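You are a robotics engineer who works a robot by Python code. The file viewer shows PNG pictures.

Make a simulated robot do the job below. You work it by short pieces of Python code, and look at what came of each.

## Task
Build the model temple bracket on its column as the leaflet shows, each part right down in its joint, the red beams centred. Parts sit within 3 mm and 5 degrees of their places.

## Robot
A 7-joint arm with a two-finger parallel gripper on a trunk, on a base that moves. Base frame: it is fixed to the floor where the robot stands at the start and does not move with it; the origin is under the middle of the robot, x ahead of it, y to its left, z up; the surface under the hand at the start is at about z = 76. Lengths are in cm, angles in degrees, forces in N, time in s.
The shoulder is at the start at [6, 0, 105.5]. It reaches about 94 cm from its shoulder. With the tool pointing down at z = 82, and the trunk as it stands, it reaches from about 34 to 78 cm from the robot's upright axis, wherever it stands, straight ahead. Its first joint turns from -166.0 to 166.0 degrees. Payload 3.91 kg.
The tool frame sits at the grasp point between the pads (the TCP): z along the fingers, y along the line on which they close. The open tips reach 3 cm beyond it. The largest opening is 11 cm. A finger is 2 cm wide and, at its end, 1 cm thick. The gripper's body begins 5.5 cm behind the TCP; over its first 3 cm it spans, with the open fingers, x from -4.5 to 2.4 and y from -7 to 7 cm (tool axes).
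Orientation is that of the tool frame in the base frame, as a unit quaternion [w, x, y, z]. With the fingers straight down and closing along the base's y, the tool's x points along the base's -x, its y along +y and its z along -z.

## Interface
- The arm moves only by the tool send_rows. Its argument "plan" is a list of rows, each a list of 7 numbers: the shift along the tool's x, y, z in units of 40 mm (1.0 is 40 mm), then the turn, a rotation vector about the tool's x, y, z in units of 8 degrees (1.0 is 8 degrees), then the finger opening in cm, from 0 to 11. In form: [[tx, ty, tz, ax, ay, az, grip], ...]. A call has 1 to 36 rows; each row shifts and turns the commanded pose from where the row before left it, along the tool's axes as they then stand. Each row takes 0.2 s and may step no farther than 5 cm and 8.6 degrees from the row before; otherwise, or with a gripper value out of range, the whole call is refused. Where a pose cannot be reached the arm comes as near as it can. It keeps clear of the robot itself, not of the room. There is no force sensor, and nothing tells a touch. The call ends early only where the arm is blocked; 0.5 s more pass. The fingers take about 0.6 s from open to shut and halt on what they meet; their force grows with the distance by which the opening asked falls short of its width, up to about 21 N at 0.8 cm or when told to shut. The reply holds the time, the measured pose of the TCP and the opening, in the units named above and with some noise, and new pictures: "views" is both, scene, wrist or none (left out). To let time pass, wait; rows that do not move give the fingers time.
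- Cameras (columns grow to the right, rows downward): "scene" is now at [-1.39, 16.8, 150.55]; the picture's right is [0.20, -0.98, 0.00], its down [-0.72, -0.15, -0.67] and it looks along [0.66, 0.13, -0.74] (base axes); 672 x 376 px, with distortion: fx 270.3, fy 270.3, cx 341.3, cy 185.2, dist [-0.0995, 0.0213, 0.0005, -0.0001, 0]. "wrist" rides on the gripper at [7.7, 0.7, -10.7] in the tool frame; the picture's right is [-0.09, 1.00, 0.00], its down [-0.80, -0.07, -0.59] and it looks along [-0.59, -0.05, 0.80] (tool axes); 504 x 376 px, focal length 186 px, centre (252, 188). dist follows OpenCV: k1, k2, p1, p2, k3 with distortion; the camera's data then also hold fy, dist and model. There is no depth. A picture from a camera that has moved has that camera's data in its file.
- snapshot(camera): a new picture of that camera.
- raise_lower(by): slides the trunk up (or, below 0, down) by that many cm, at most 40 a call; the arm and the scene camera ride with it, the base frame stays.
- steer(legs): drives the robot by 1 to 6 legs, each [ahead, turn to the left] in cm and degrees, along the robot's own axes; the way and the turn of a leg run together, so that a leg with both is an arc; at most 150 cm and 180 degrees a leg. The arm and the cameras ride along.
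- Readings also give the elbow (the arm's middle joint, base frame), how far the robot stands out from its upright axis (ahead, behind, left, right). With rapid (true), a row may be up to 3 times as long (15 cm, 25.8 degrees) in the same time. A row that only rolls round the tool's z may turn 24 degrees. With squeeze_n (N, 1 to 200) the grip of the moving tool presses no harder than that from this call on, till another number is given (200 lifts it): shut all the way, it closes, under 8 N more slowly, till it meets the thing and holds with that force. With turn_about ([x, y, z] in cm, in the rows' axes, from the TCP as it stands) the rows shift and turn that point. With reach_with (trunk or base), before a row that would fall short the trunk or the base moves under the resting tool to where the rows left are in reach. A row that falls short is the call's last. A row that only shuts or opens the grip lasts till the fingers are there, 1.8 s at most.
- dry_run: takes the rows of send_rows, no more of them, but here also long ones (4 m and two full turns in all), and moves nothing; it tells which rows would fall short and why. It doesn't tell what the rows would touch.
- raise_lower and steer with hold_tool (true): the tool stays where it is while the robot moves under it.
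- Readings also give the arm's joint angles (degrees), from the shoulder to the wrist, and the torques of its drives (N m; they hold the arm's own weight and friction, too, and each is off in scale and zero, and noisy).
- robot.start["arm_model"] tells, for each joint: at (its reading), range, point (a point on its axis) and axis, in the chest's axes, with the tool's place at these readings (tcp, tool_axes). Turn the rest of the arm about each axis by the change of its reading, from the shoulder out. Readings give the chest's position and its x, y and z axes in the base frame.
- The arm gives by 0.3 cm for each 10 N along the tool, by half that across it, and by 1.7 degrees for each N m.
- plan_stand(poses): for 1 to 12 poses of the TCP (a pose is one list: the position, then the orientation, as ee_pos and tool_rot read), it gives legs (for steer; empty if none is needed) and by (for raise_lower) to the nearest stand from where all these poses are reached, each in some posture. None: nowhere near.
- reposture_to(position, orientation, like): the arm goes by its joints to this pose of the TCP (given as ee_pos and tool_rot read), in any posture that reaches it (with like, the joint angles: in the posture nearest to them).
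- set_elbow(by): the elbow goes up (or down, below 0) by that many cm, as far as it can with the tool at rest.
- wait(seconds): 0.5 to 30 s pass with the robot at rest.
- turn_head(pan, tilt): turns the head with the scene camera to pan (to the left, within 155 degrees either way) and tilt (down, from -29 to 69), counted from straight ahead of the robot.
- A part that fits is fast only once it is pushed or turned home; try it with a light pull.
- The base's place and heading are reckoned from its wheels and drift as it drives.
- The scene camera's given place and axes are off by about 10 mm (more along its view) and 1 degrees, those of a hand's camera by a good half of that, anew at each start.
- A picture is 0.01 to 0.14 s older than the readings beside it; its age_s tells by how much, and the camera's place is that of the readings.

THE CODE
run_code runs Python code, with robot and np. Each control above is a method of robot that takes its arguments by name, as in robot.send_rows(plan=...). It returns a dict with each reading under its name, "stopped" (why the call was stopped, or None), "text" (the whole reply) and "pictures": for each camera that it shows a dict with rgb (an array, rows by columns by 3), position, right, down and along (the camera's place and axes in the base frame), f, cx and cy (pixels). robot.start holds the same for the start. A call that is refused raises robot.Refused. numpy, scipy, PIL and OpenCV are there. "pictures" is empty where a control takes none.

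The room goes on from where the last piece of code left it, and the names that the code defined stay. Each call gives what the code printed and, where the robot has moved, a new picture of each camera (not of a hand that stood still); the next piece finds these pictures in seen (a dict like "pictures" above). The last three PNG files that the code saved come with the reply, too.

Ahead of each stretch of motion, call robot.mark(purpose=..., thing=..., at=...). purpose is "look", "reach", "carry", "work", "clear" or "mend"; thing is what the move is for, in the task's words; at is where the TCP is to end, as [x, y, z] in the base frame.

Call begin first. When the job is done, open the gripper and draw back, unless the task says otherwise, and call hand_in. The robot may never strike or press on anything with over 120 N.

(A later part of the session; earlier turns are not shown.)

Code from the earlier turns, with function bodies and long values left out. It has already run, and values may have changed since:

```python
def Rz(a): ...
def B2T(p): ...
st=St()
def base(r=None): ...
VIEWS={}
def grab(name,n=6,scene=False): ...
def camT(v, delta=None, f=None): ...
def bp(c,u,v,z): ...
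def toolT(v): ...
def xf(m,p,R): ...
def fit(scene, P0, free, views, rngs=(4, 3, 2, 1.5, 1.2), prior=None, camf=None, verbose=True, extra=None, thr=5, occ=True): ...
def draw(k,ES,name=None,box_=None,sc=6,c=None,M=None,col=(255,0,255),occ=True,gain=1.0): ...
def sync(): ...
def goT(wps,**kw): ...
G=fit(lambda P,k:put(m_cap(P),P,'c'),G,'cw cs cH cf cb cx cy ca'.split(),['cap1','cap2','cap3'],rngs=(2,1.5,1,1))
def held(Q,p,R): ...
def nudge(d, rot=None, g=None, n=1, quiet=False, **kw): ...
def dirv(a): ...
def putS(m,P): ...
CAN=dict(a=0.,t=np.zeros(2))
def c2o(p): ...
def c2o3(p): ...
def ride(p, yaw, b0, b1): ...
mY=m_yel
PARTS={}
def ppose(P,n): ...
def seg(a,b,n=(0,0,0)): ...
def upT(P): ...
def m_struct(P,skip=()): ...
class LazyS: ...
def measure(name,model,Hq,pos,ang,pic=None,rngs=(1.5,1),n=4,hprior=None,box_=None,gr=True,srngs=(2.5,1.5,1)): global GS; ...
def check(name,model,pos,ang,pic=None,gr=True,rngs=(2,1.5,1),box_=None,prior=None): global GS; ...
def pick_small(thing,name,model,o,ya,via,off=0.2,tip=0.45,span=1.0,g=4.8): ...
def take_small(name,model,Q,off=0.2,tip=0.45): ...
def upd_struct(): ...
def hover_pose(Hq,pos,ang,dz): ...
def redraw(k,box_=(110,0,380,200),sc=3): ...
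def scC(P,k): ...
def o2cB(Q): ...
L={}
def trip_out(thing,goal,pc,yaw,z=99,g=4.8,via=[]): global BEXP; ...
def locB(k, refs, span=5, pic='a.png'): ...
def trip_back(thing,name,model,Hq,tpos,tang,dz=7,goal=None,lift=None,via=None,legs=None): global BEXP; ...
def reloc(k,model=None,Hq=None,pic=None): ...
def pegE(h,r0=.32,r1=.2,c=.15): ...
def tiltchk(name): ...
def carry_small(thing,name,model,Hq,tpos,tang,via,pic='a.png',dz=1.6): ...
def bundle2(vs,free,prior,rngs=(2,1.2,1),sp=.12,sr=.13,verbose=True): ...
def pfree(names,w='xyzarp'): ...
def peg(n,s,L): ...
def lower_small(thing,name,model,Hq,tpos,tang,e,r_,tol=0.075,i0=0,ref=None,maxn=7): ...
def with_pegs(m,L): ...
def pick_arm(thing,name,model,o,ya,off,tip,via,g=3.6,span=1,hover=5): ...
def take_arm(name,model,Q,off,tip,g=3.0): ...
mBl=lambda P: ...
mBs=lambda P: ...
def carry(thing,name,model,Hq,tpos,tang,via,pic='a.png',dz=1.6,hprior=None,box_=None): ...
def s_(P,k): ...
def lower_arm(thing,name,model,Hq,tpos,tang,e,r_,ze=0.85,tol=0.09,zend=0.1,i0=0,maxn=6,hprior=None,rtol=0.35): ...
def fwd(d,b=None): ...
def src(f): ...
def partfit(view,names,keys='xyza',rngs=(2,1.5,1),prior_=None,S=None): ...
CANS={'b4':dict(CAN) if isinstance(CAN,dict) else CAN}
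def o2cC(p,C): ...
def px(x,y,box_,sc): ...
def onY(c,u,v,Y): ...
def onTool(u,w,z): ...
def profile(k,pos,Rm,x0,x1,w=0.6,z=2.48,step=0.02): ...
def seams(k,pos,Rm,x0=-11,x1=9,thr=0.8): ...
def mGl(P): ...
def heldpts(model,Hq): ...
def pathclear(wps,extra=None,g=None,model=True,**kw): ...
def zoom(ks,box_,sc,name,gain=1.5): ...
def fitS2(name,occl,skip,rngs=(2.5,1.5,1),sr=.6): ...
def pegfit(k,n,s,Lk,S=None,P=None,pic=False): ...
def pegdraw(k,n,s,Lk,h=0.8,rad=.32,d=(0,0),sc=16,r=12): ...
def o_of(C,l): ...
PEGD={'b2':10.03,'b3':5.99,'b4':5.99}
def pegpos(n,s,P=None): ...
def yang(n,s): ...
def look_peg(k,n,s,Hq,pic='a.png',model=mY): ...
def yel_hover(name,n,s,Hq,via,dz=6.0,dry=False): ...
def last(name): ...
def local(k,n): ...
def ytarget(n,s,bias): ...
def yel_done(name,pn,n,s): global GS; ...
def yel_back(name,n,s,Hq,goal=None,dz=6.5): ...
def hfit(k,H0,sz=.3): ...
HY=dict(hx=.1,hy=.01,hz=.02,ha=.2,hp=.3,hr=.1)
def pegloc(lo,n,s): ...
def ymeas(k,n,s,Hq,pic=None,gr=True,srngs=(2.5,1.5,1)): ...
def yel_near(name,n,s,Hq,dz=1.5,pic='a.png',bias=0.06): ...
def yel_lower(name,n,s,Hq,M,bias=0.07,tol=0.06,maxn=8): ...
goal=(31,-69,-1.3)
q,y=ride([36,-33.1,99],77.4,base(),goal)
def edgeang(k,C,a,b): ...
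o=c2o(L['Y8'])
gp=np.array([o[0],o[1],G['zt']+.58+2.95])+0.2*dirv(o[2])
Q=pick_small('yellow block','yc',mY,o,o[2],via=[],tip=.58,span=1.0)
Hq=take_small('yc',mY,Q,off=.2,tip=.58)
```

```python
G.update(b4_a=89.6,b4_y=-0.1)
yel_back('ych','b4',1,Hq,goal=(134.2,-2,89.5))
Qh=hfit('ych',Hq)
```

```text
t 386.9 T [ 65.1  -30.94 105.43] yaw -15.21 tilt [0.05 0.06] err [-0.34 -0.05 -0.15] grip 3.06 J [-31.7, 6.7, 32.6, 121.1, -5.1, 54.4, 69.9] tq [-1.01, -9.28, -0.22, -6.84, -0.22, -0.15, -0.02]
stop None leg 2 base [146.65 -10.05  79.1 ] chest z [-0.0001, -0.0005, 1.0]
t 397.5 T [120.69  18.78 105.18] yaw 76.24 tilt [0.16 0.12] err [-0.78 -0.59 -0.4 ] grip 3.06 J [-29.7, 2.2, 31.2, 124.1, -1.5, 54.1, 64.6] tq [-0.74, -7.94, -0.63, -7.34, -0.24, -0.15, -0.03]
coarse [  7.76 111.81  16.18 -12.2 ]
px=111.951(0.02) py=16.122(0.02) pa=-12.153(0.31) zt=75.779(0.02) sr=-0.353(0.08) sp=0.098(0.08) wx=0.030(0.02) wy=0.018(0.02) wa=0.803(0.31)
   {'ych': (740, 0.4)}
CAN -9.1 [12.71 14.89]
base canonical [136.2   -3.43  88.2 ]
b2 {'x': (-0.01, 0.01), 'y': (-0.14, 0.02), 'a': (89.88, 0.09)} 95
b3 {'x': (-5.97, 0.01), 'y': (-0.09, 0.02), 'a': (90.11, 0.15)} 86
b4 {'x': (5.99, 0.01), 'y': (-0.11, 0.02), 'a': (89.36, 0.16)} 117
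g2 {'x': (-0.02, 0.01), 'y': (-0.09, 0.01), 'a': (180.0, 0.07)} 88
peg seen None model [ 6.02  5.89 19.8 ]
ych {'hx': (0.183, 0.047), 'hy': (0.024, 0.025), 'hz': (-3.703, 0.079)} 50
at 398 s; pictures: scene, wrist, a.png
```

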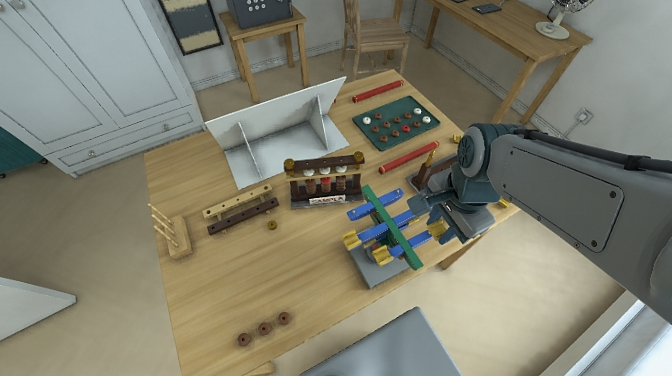

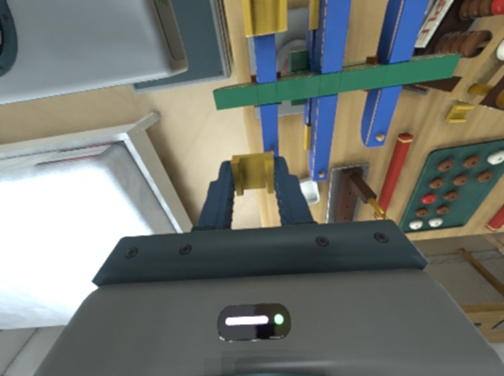

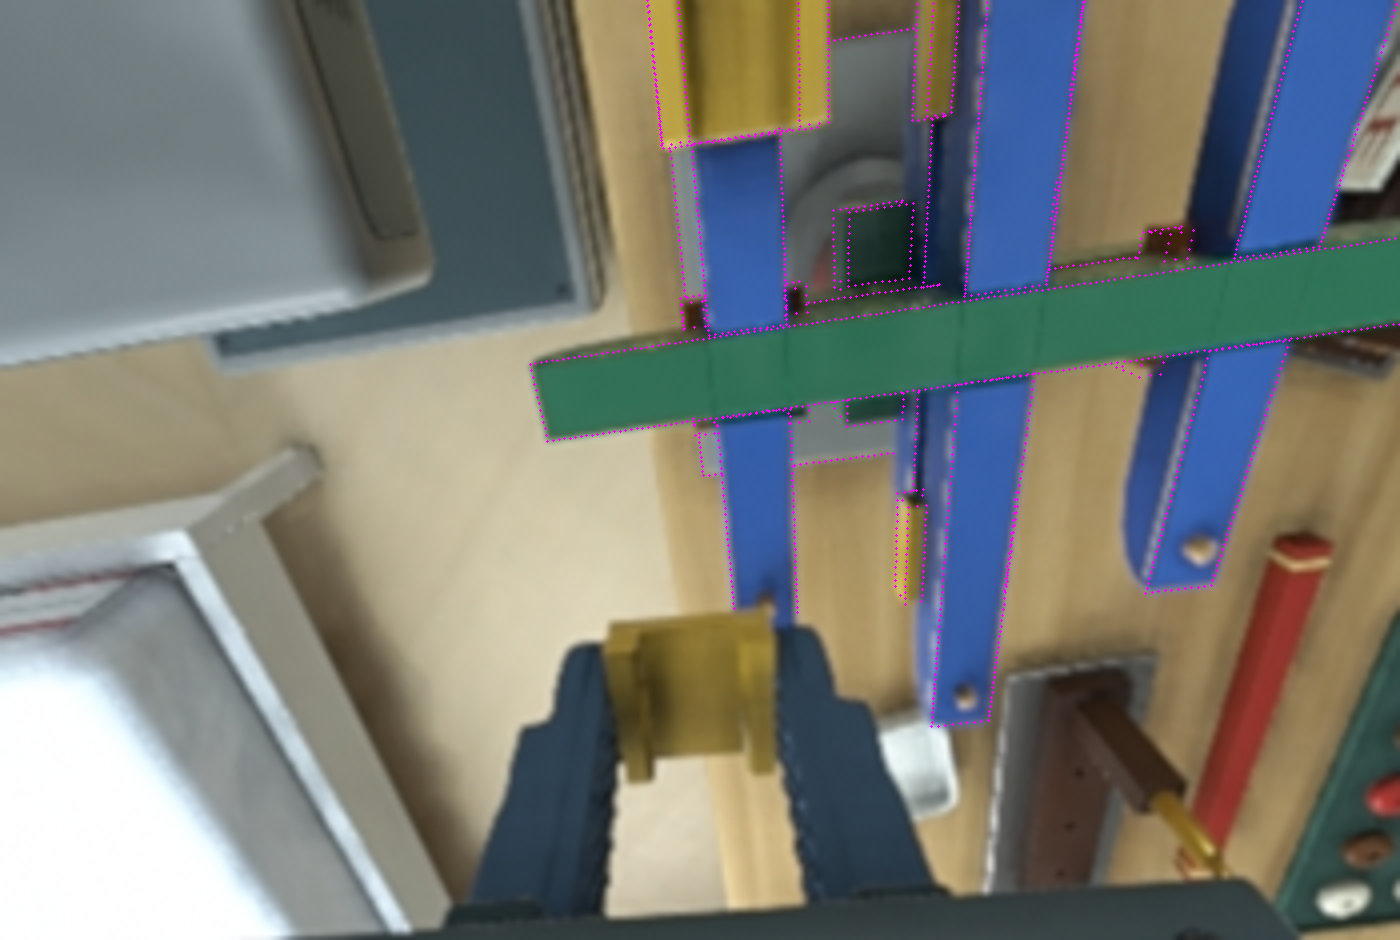

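```python
Hq.update(hz=-3.6,hx=0.115,hy=0.01); G.update(b4_a=89.45,b4_x=5.985,b4_y=-0.105,b2_a=90.05,b3_a=90.05)
M=yel_near('ycm','b4',1,Hq); Qh=hfit('ycm',Hq)
v=VIEWS['ycm']; p,R=toolT(v); draw('ycm',xf(mY(G),*held(M['H'],p,R)),'b.png',(215,130,295,210),10,gain=1.3)
```

```text
hand [0.11, 0.01, -3.6, 0.02, 0.09, 0.0] 70 | col [111.96, 16.07, -12.07, 75.85, -0.31, 0.06, 0.03, 0.01, 0.74] 642 
   ERR [ 0.03 -0.17  1.64] rot [ 0.43 -0.03 -0.1 ] tq [0.0, -11.1, 0.22, -6.73]
   arm [5.96, -0.1, 89.85] tilt [-0.74  0.  ] 624 | off peg: x 0.13 out -0.17 z 1.64
ycm {'hx': (0.153, 0.043), 'hy': (-0.002, 0.021), 'hz': (-3.667, 0.073)} 49
at 400 s; pictures: scene, wrist, a.png, b.png
```

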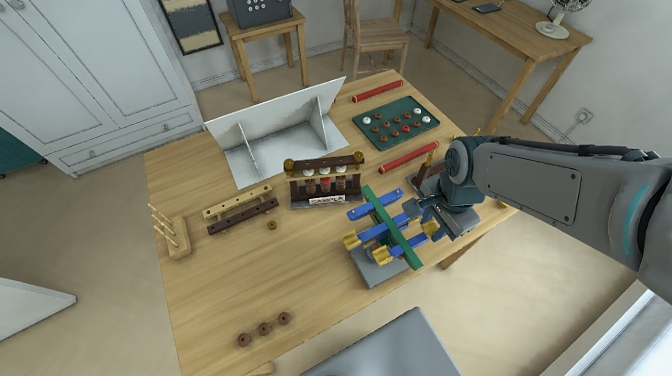

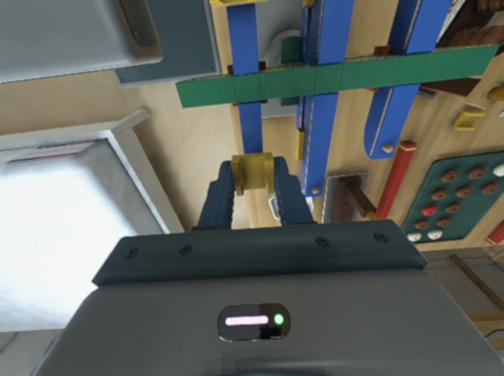

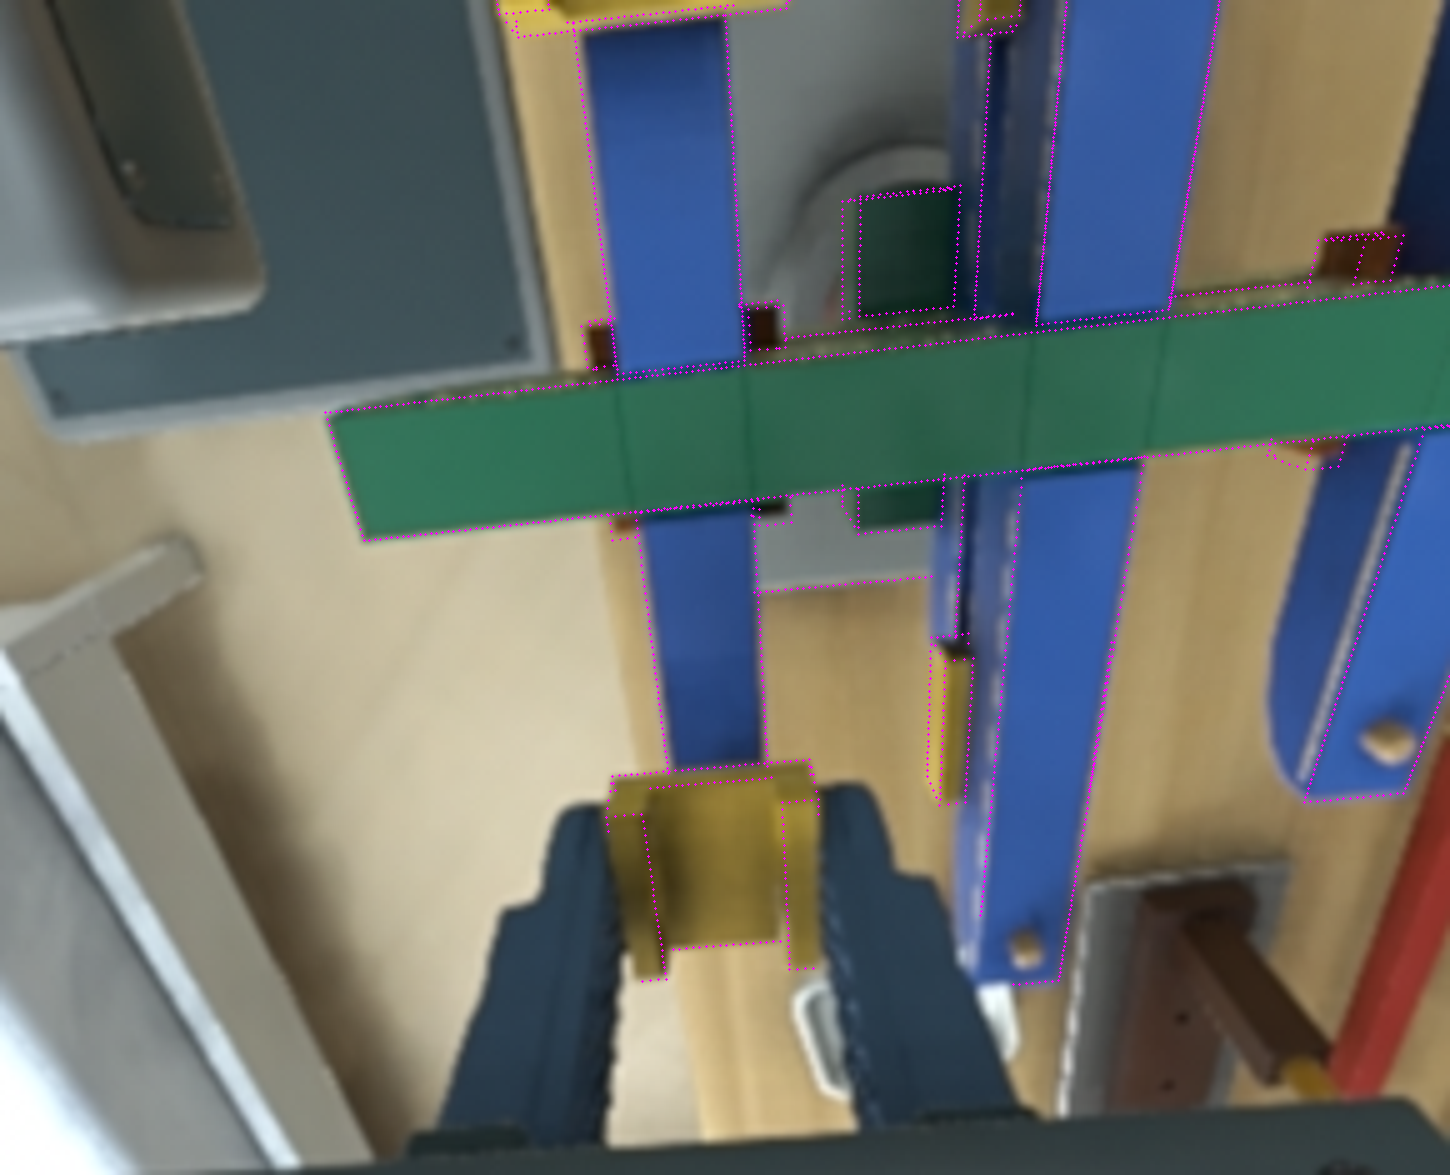

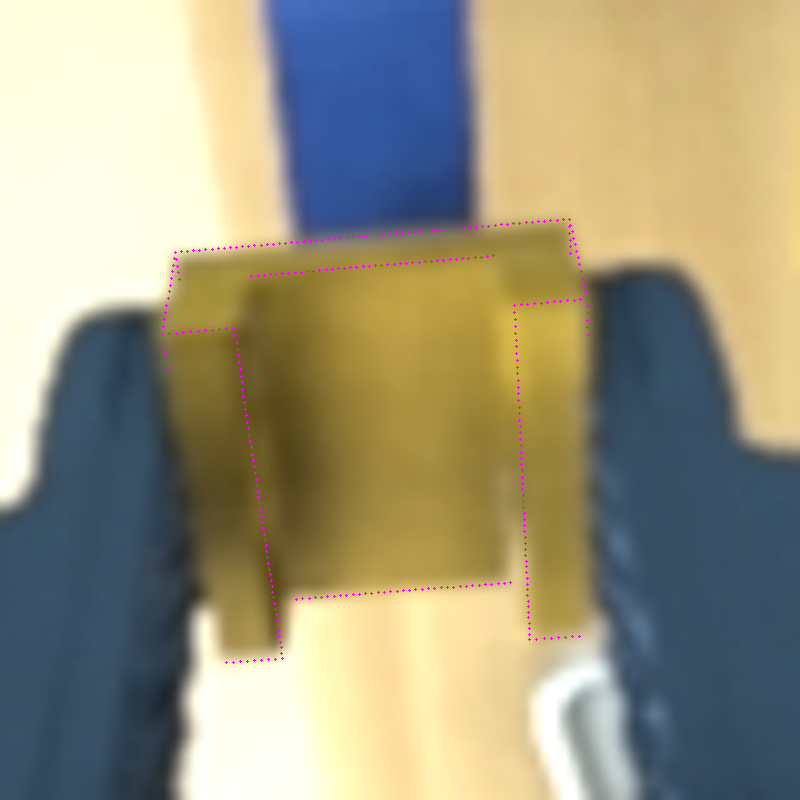

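```python
def local(k,n,s=None):
    S=VIEWS[k]['S']; others=putS(m_struct(S,skip=(n,)),S)[1]+list(VIEWS[k].get('occ',()))
    def mk(model):
        def sp(Q,kk):
            a=putS(xf(xf(model(Q),*ppose(Q,n)),*upT(Q)),Q); return a[0],a[1]+others
        return sp
    Q=fit(mk(PARTS[n]),dict(S),[n+'_x',n+'_y',n+'_a'],[k],rngs=(4,2,1),prior={n+'_x':.15,n+'_y':.15,n+'_a':1},verbose=False)
    if s is not None:
        def half(P):
            w=P['aw']/2; E=seg([s*(PEGD[n]-4.6),w,P['ah']],[s*(PEGD[n]+1.2),w,P['ah']])+seg([s*(PEGD[n]-4.6),-w,P['ah']],[s*(PEGD[n]+1.2),-w,P['ah']])
            return E,PARTS[n](P)[1]
        Q[n+'_a']=(Q[n+'_a']+G[n+'_a'])/2
        Q=fit(mk(half),Q,[n+'_x'],[k],rngs=(2,1),prior={n+'_x':.15},verbose=False)
    return np.array([Q[n+'_x'],Q[n+'_y'],Q[n+'_a']])
def ymeas(k,n,s,Hq,pic=None,gr=True,srngs=(2.5,1.5,1)):
    H,e,r_=measure(k,mY,Hq,pegpos(n,s),yang(n,s),pic,gr=gr,srngs=srngs,hprior=HY)
    lo=local(k,n,s); t,m=tiltchk(k); RS=Rz(GS['pa']+GS['wa'])
    es=RS.T@e-(pegloc(lo,n,s)-pegpos(n,s))
    print('   arm',lo.round(2).tolist(),'tilt',t.round(2),m,'| off peg: x %.2f out %.2f z %.2f'%(es[0],es[1]*s,es[2]))
    return dict(H=H,es=es,r=r_,lo=lo,t=t,m=m,RS=RS,k=k)
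print(local('ybl5','b4',-1),local('ybl5','b4'))
M=ymeas('ycm','b4',1,Hq,gr=False)
ok,M=yel_lower('ycl','b4',1,Hq,M); print(ok)
M=ymeas(M['k'],'b4',1,Hq,'a.png',gr=False)
```

```text
[ 5.98047482 -0.11081554 89.58218094] [ 5.97551324 -0.11081554 89.71436188]
 hand [0.11, 0.01, -3.6, 0.02, 0.09, 0.0] 70 | col [111.96, 16.07, -12.08, 75.85, -0.31, 0.06, 0.03, 0.02, 0.75] 641 
   ERR [ 0.03 -0.17  1.64] rot [ 0.42 -0.03 -0.1 ] tq [0.0, -11.1, 0.22, -6.73]
   arm [5.94, -0.1, 89.64] tilt [-0.74  0.  ] 625 | off peg: x 0.13 out -0.17 z 1.64
 hand [0.11, 0.01, -3.6, 0.02, 0.1, 0.0] 71 | col [112.0, 16.02, -12.07, 75.91, -0.32, 0.09, 0.03, 0.01, 0.71] 630 
   ERR [-0.01  0.03  1.03] rot [ 0.43  0.   -0.23] tq [-1.02, -10.69, 0.12, -6.92]
   arm [6.01, -0.1, 89.26] tilt [-0.64  0.05] 617 | off peg: x -0.05 out 0.02 z 1.03
 hand [0.11, 0.01, -3.6, 0.01, 0.09, 0.01] 73 | col [111.87, 16.12, -11.91, 75.87, -0.4, 0.15, 0.03, -0.0, 0.62] 623 
   ERR [0.09 0.14 0.49] rot [ 0.52 -0.07 -0.21] tq [-1.32, -10.44, 0.15, -6.9]
   arm [5.94, -0.1, 89.65] tilt [-0.75  0.25] 510 | off peg: x 0.13 out 0.15 z 0.49
CONTACT?
False
 hand [0.11, 0.01, -3.6, 0.01, 0.09, 0.01] 73 | col [111.87, 16.12, -11.91, 75.87, -0.4, 0.15, 0.03, -0.0, 0.62] 623 
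   ERR [0.09 0.14 0.49] rot [ 0.52 -0.07 -0.21] tq [-1.32, -10.44, 0.15, -6.9]
   arm [5.94, -0.1, 89.65] tilt [-0.75  0.25] 510 | off peg: x 0.13 out 0.15 z 0.49
at 401 s; pictures: scene, wrist, a.png
```

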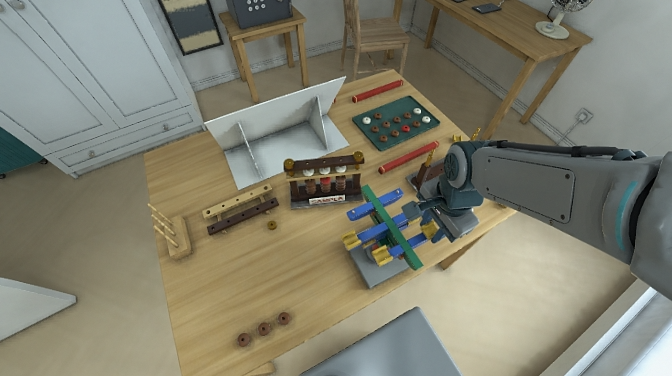

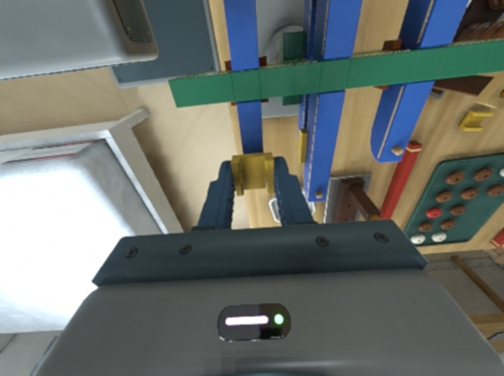

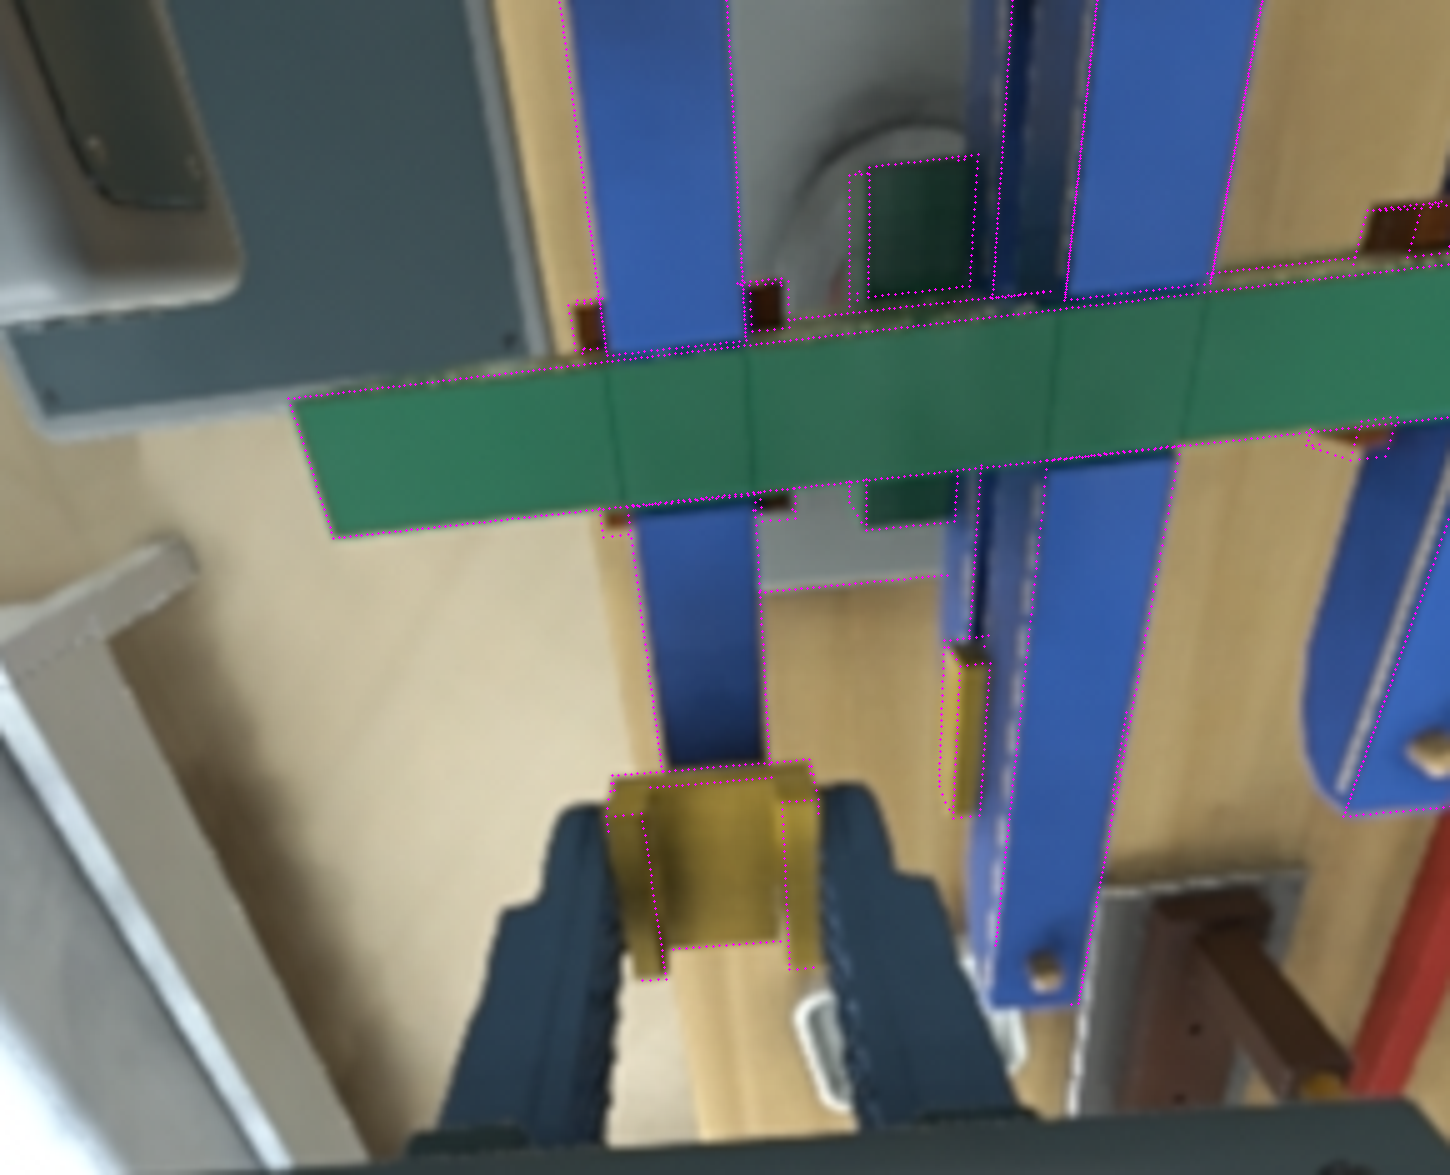

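```python
M0=M
d=M['RS']@np.array([0.06,0.15,0]); nudge([-d[0]*.5,-d[1]*.5,-0.33],n=2,quiet=True)
M=ymeas('ycn','b4',1,Hq,'a.png')
```

```text
hand [0.11, 0.01, -3.6, -0.0, 0.09, 0.01] 72 | col [111.98, 16.03, -11.95, 75.9, -0.47, 0.15, 0.03, -0.01, 0.57] 601 
   ERR [0.1  0.1  0.24] rot [ 0.55 -0.06 -0.14] tq [-1.14, -10.18, 0.39, -7.08]
   arm [5.96, -0.1, 89.46] tilt [-0.84  0.2 ] 580 | off peg: x 0.11 out 0.11 z 0.24
at 402 s; pictures: scene, wrist, a.png
```

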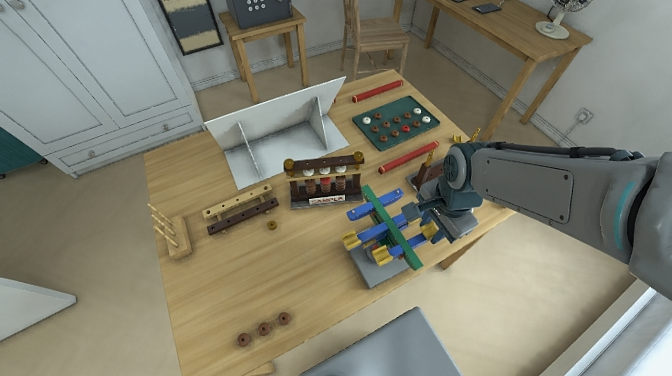

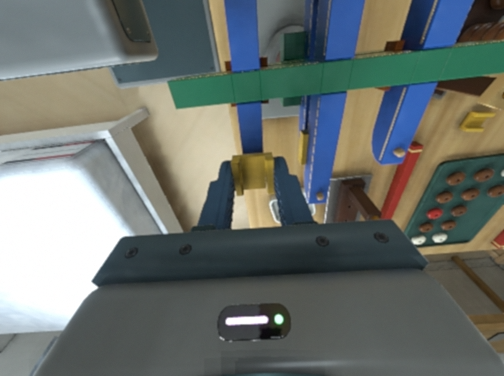

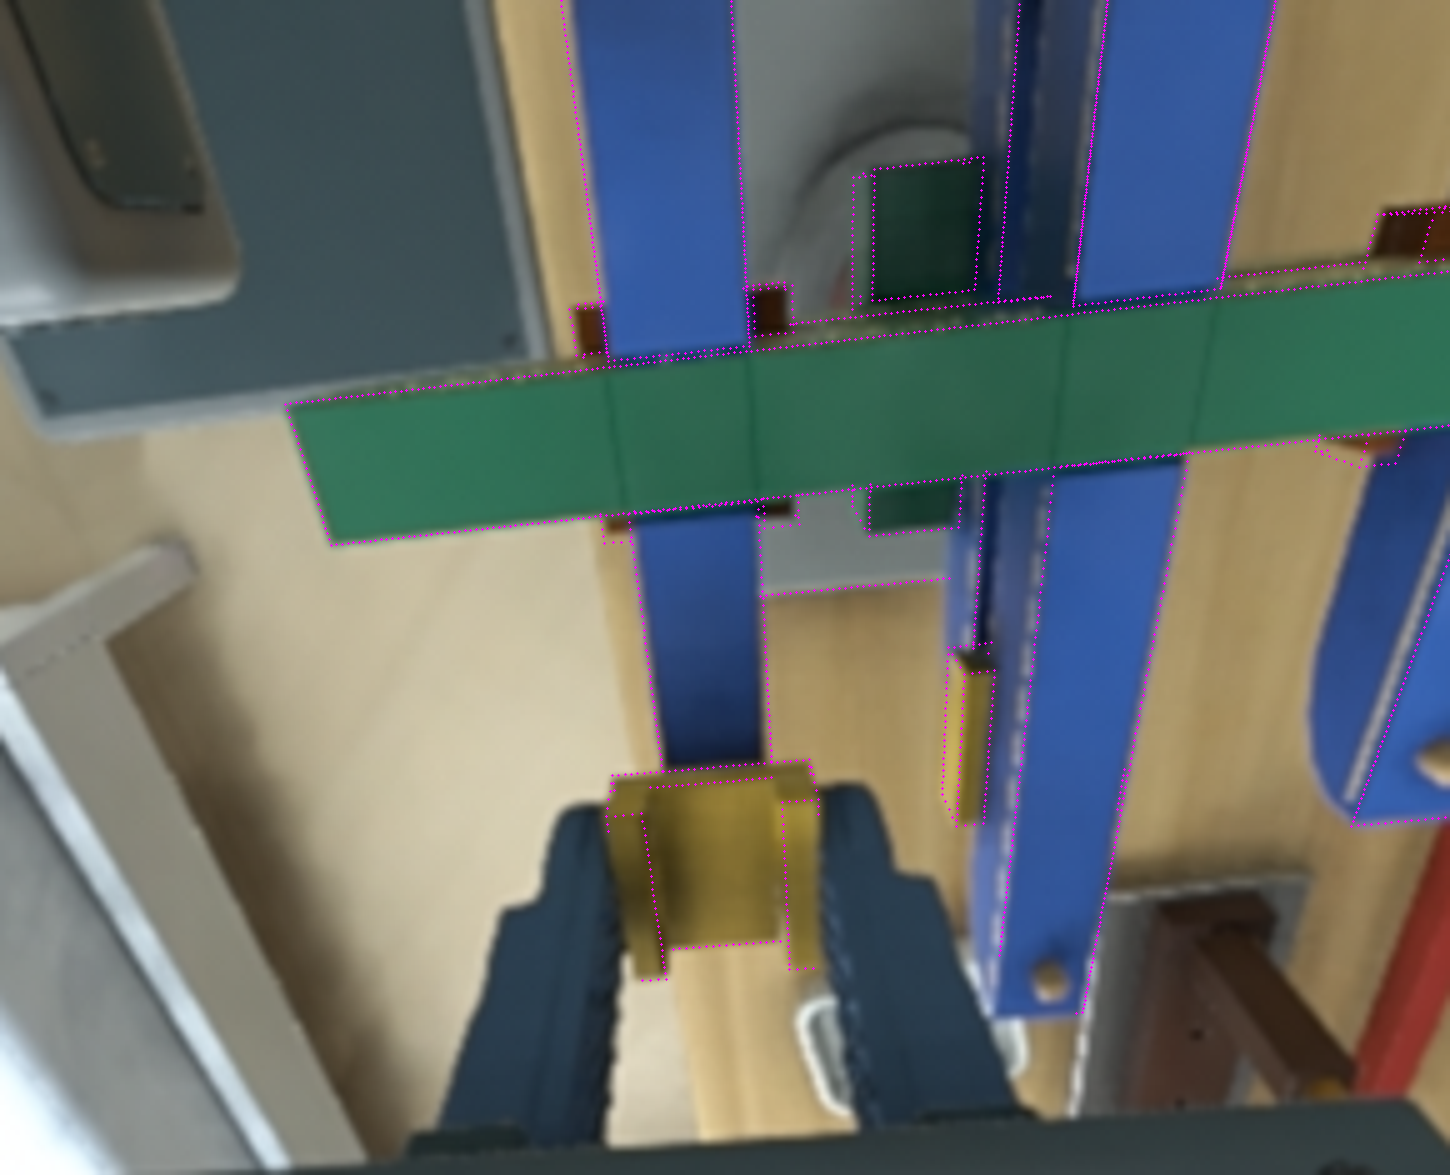

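```python
nudge([-0.02,-0.02,-0.12],n=1,quiet=True)
G['aw']=1.79
yel_done('yck','y5','b4',1)
```

```text
col [112.05, 16.15, -12.38, 76.01, -0.47, -0.16, 0.01, 0.01, 0.99] SITS {'ex': (0.06, 0.03), 'ey': (0.07, 0.05), 'ez': (-0.11, 0.1), 'ea': (-0.11, 0.7), 'er': (-0.36, 0.8), 'ep': (0.21, 0.9)} 82
(array([-0.75585229, -0.06479989]), 647)
b2 {'x': (-0.0, 0.01), 'y': (-0.13, 0.01), 'a': (89.94, 0.1)} 85
b3 {'x': (-5.99, 0.01), 'y': (-0.16, 0.01), 'a': (90.03, 0.15)} 85
b4 {'x': (5.98, 0.01), 'y': (-0.1, 0.01), 'a': (89.17, 0.12)} 137
g2 {'x': (-0.03, 0.01), 'y': (-0.08, 0.01), 'a': (179.96, 0.06)} 94
at 404 s; pictures: scene, wrist, a.png
```

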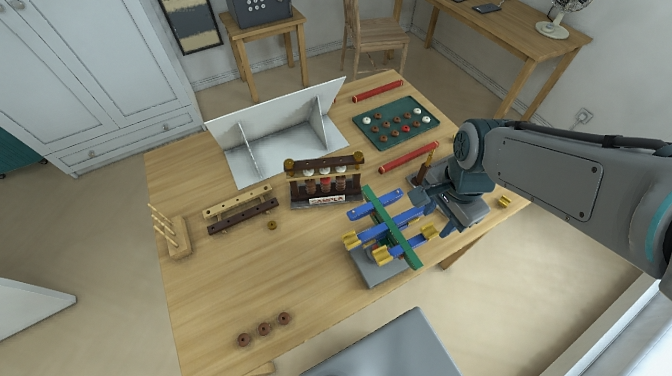

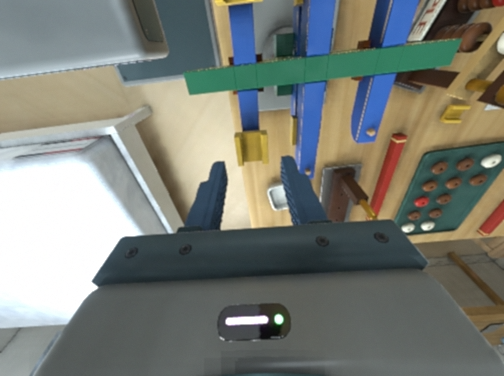

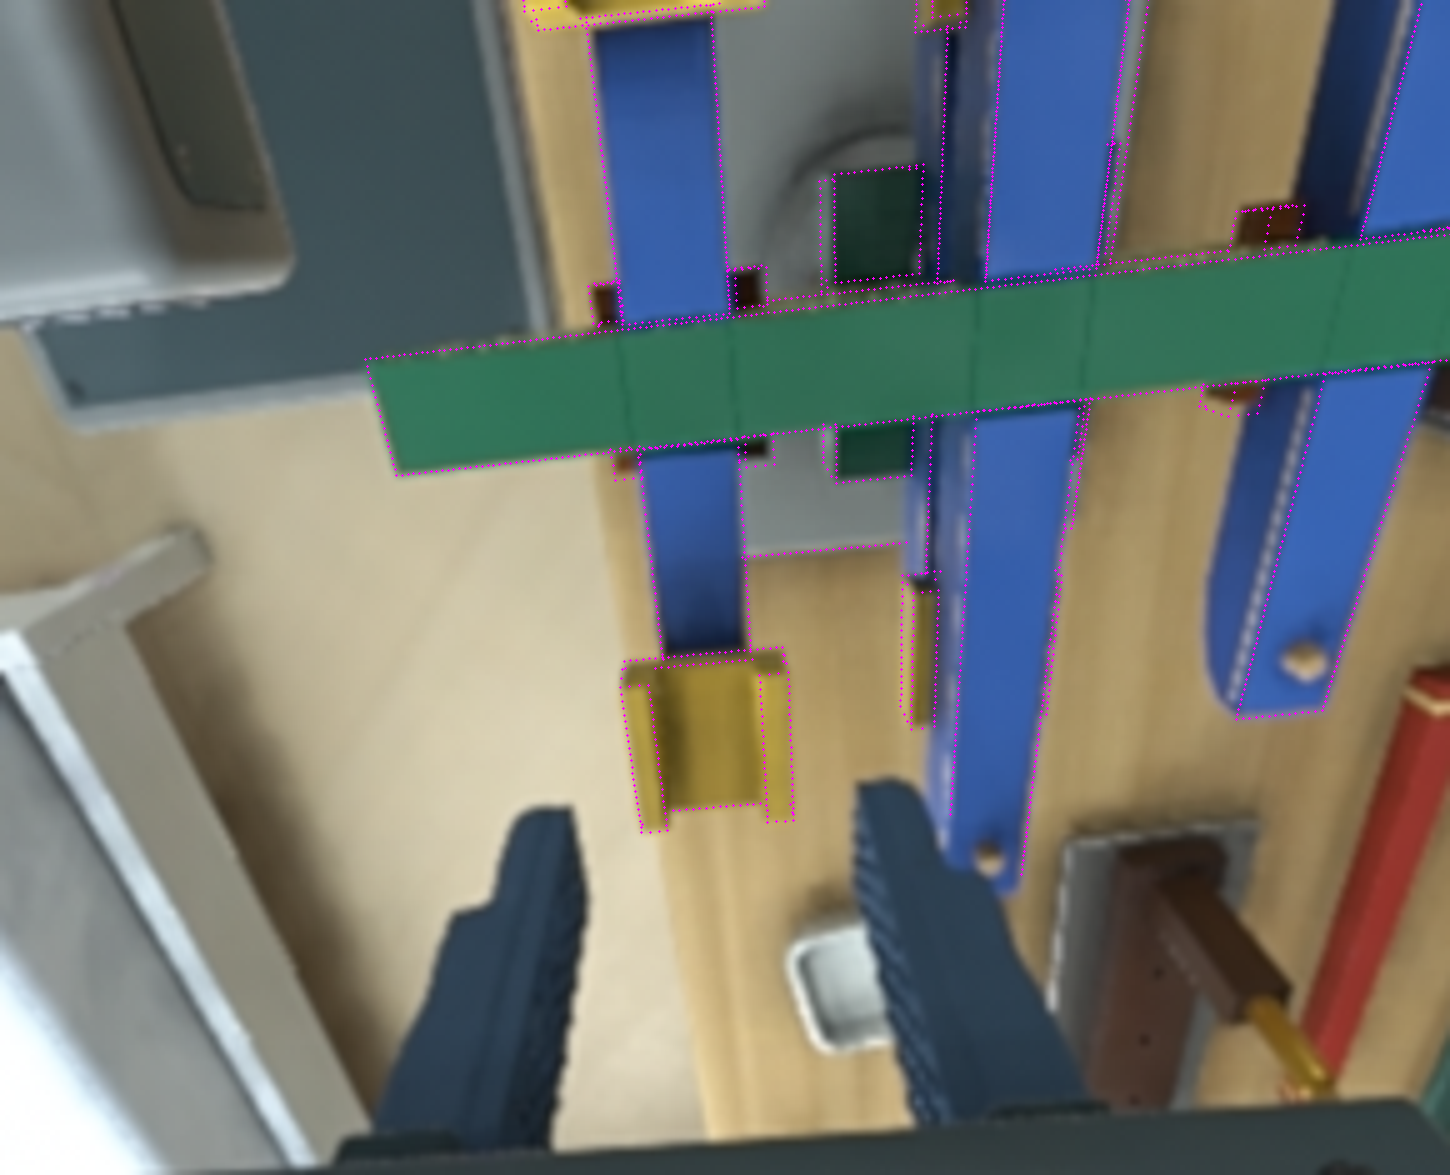

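```python
G.update(b4_a=89.3)
sync(); o=c2o(L['Y4']); ya=o[2]+180
gp=np.array([o[0],o[1],G['zt']+.58+2.95])+0.2*dirv(ya)
via=[(c2o3([104.5,38,103]),ya-65,4.8)]
w=via+[(gp+[0,0,9],ya,4.8),(gp,None,None)]; pathclear(w); goT(w,dry=True)
Q=pick_small('yellow block','yd',mY,o,ya,via=via,tip=.58,span=1.6)
```

```text
19 rows {'model': (3.2, [104.0, 26.0, 104.0])}
19 every row is in reach
t 408.4 T [125.86  58.82  83.55] yaw -173.14 tilt [-0.07 -0.18] err [-0.01 -0.29 -0.18] grip 4.78 J [-14.1, 67.0, 34.9, 60.2, -36.3, 62.7, -59.7] tq [-0.5, -26.06, 3.65, -6.55, -0.24, -0.1, 0.02]
coarse [ 11.46 125.67  59.54 186.55]
ox=125.701(0.04) oy=59.436(0.01) oa=186.106(0.55) oz=75.888(0.08)
   {'yda': (104, 0.34)}
at 408 s; pictures: scene, wrist, a.png
```

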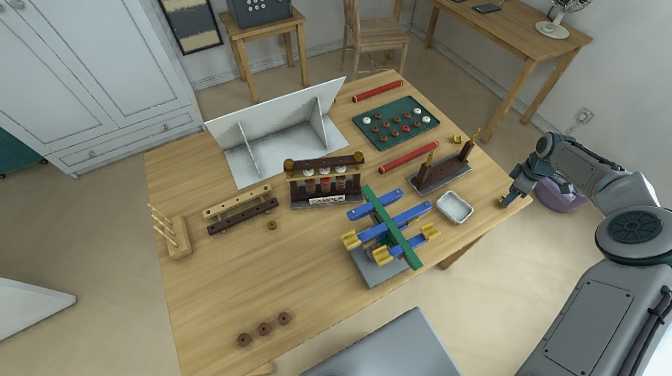

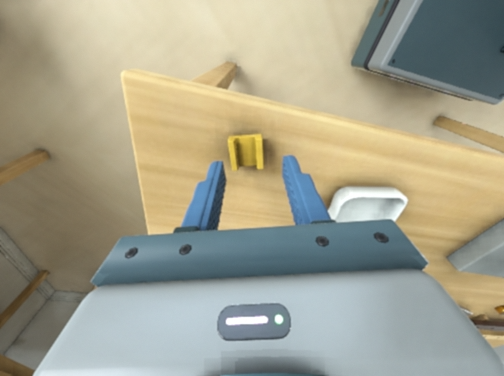

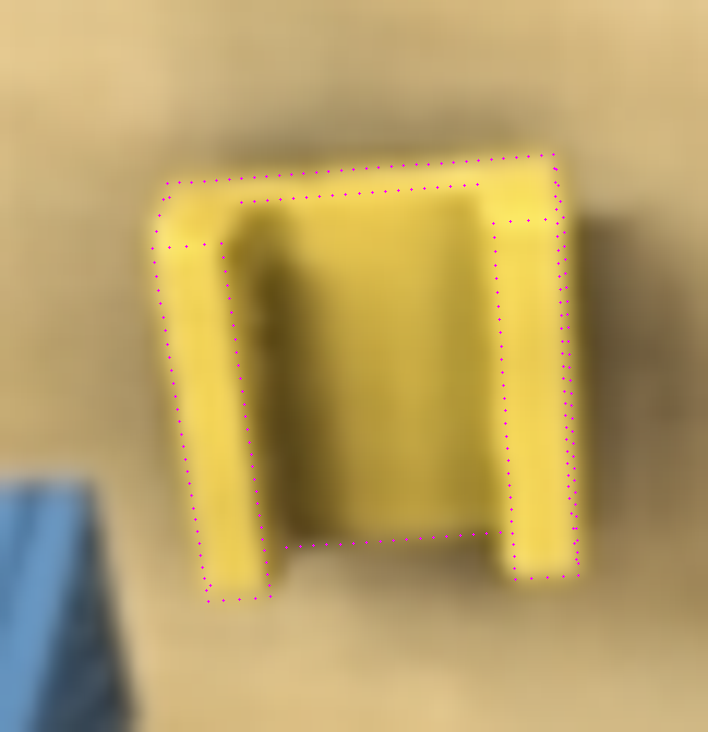

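```python
grab('yds',n=6,scene=True); CANS['yd']={k:np.copy(v) for k,v in CAN.items()}
Hq=take_small('yd',mY,Q,off=.2,tip=.58); print(Hq); hfit('ydc',Hq)
p0=B2T(st.p); via=[(p0+[0,0,10],None,None),(c2o3([101,42,105.5]),215,None)]
yel_hover('ydh','b3',-1,Hq,via,dz=6.3,dry=True)
```

```text
t 410.2 T [125.44  59.45  79.17] yaw -174.01 tilt [ 0.33 -0.04] err [-0.06  0.03 -0.06] grip 3.02 J [-15.8, 71.9, 33.2, 56.5, -37.0, 60.8, -59.4] tq [-1.06, -26.34, 3.53, -6.61, -0.08, 0.05, -0.07]
hx=-0.010(0.04) hy=-0.054(0.02) hz=-3.457(0.07) ha=-0.153(0.38) hp=0.057(0.29) hr=0.087(0.29)
   {'ydc': (87, 0.39)}
{'hx': -0.009758601380522767, 'hy': 0.01, 'hz': -3.4574464380155274, 'ha': 0.0, 'hp': 0, 'hr': 0}
ydc {'hx': (-0.072, 0.046), 'hy': (-0.001, 0.02), 'hz': (-3.337, 0.086)} 59
20 rows {}
20 every row is in reach
at 410 s; pictures: scene, wrist, b.png
```

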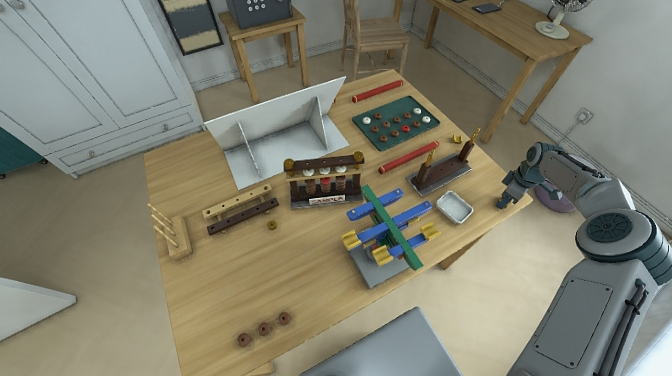

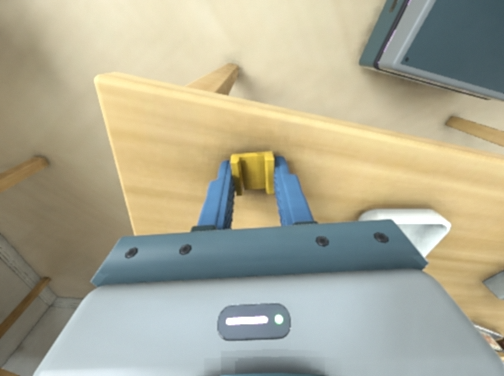

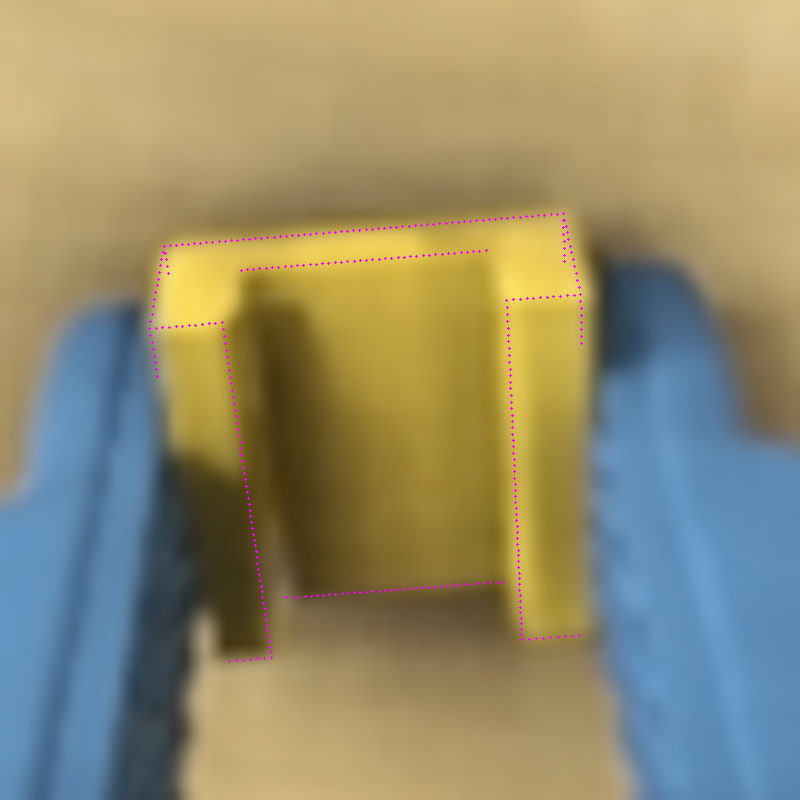

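```python
yel_hover('ydh','b3',-1,Hq,via,dz=6.3); hfit('ydh',Hq)
```

```text
t 414.6 T [104.88  11.47 105.34] yaw -101.09 tilt [-0.05 -0.21] err [-0.04  0.17  0.  ] grip 3.03 J [-29.3, 29.5, 67.4, 106.4, -30.1, 64.6, -72.1] tq [0.13, -11.55, 3.35, -7.04, -0.15, -0.09, 0.04]
col [111.87, 16.11, -12.13, 76.04, 0.18, 0.05, -0.0, 0.01, 0.83] 776
b2 {'x': (-0.01, 0.01), 'y': (-0.12, 0.02), 'a': (89.67, 0.13)} 76
b3 {'x': (-5.97, 0.01), 'y': (-0.14, 0.02), 'a': (89.91, 0.09)} 148
b4 {'x': (6.01, 0.01), 'y': (-0.1, 0.01), 'a': (89.53, 0.2)} 65
g2 {'x': (-0.03, 0.02), 'y': (-0.07, 0.01), 'a': (180.11, 0.06)} 86
peg seen (array([0.07, 0.02]), array([-5.99, -6.03]), array([252., 142.])) model [-5.97 -6.09 19.88]
ydh {'hx': (-0.048, 0.041), 'hy': (-0.002, 0.017), 'hz': (-3.392, 0.068)} 59
at 415 s; pictures: scene, wrist, a.png, b.png
```

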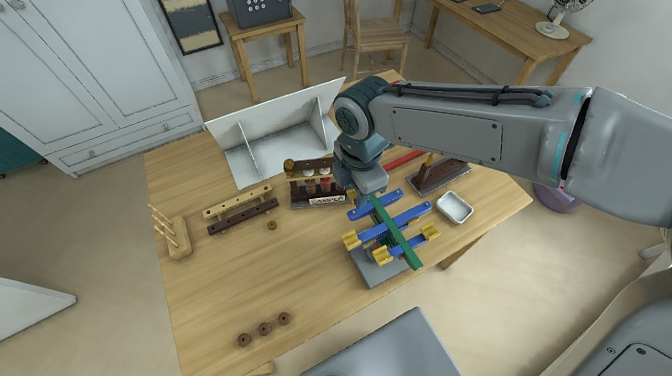

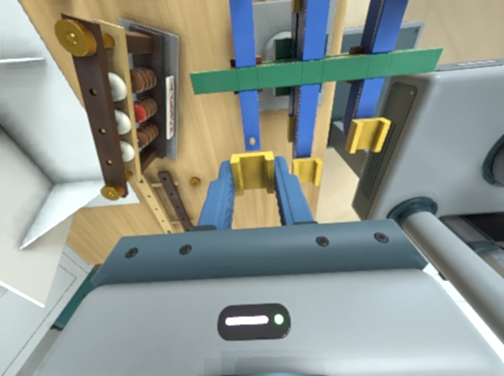

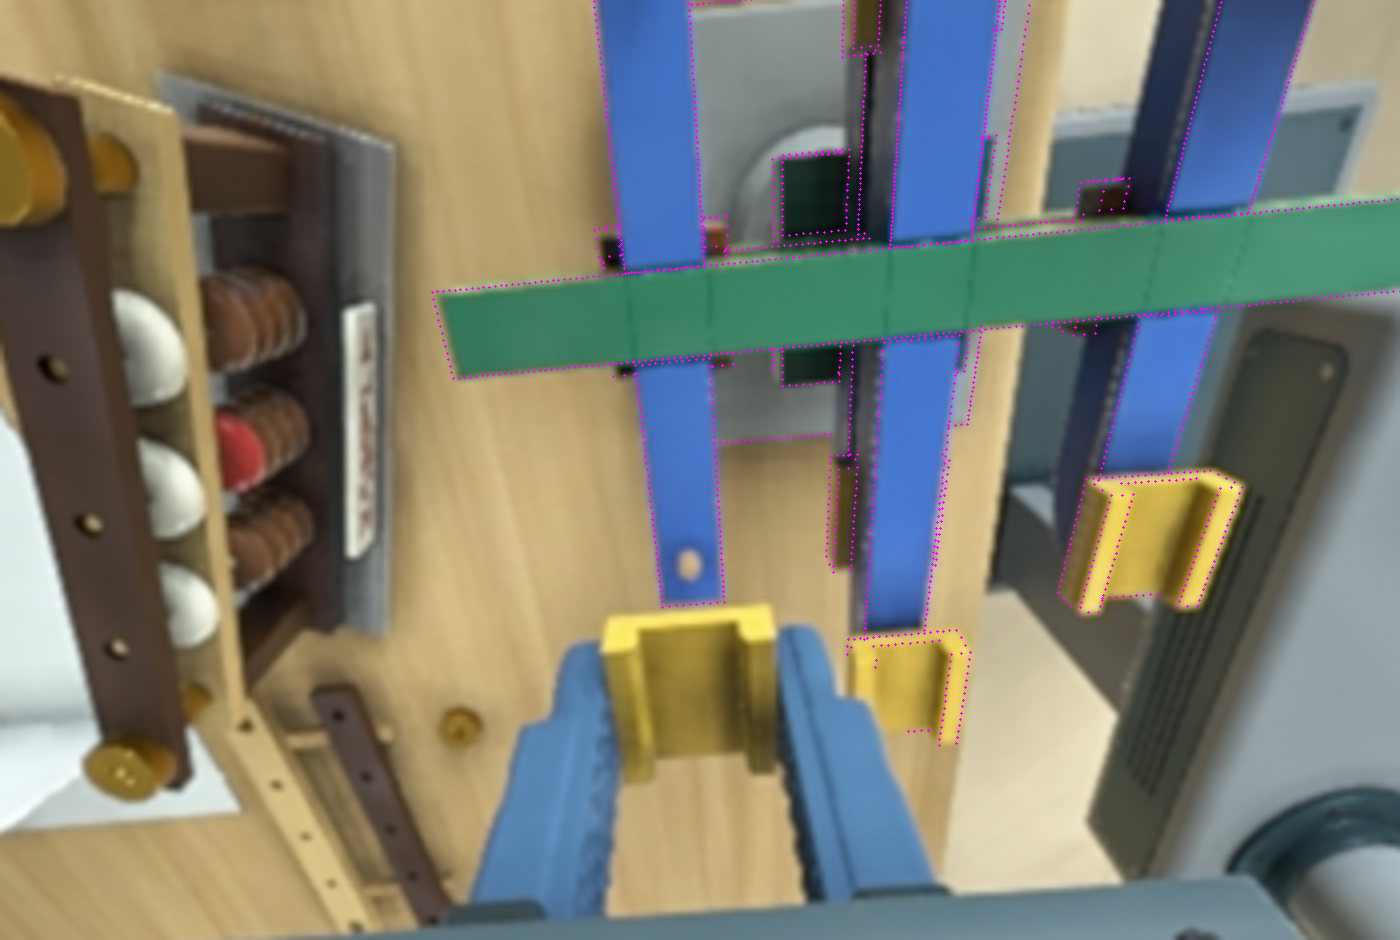

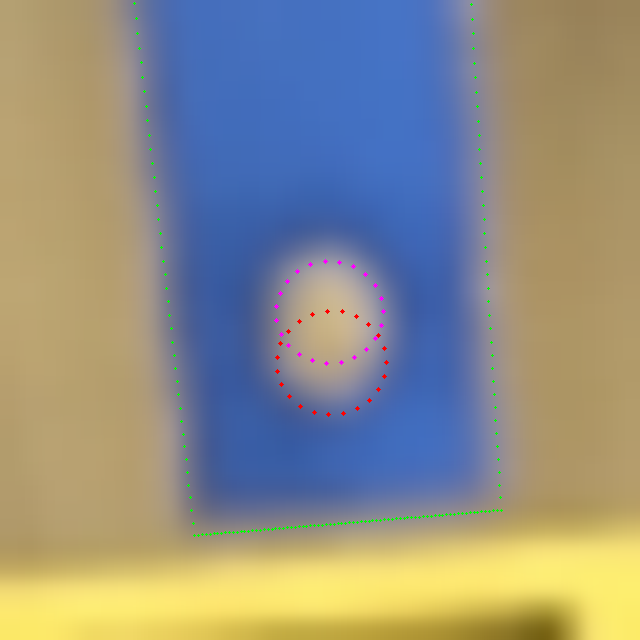

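```python
Hq.update(hz=-3.41,hx=-0.04,hy=0.005); G.update(b3_z=17.38,b3_y=-0.12,b3_a=89.95,b2_a=89.9)
M=yel_near('ydm','b3',-1,Hq,bias=0.04)
```

```text
hand [-0.04, 0.0, -3.41, -0.03, 0.11, 0.01] 85 | col [111.93, 16.02, -12.2, 75.97, -0.07, -0.01, -0.0, -0.01, 1.04] 778 
   ERR [-0.05 -0.01  1.13] rot [-0.05  0.16  0.05] tq [-0.67, -13.98, 3.79, -6.62]
   arm [-5.97, -0.12, 89.9] tilt [-0.3  -0.05] 783 | off peg: x -0.05 out 0.02 z 1.13
at 416 s; pictures: scene, wrist, a.png
```

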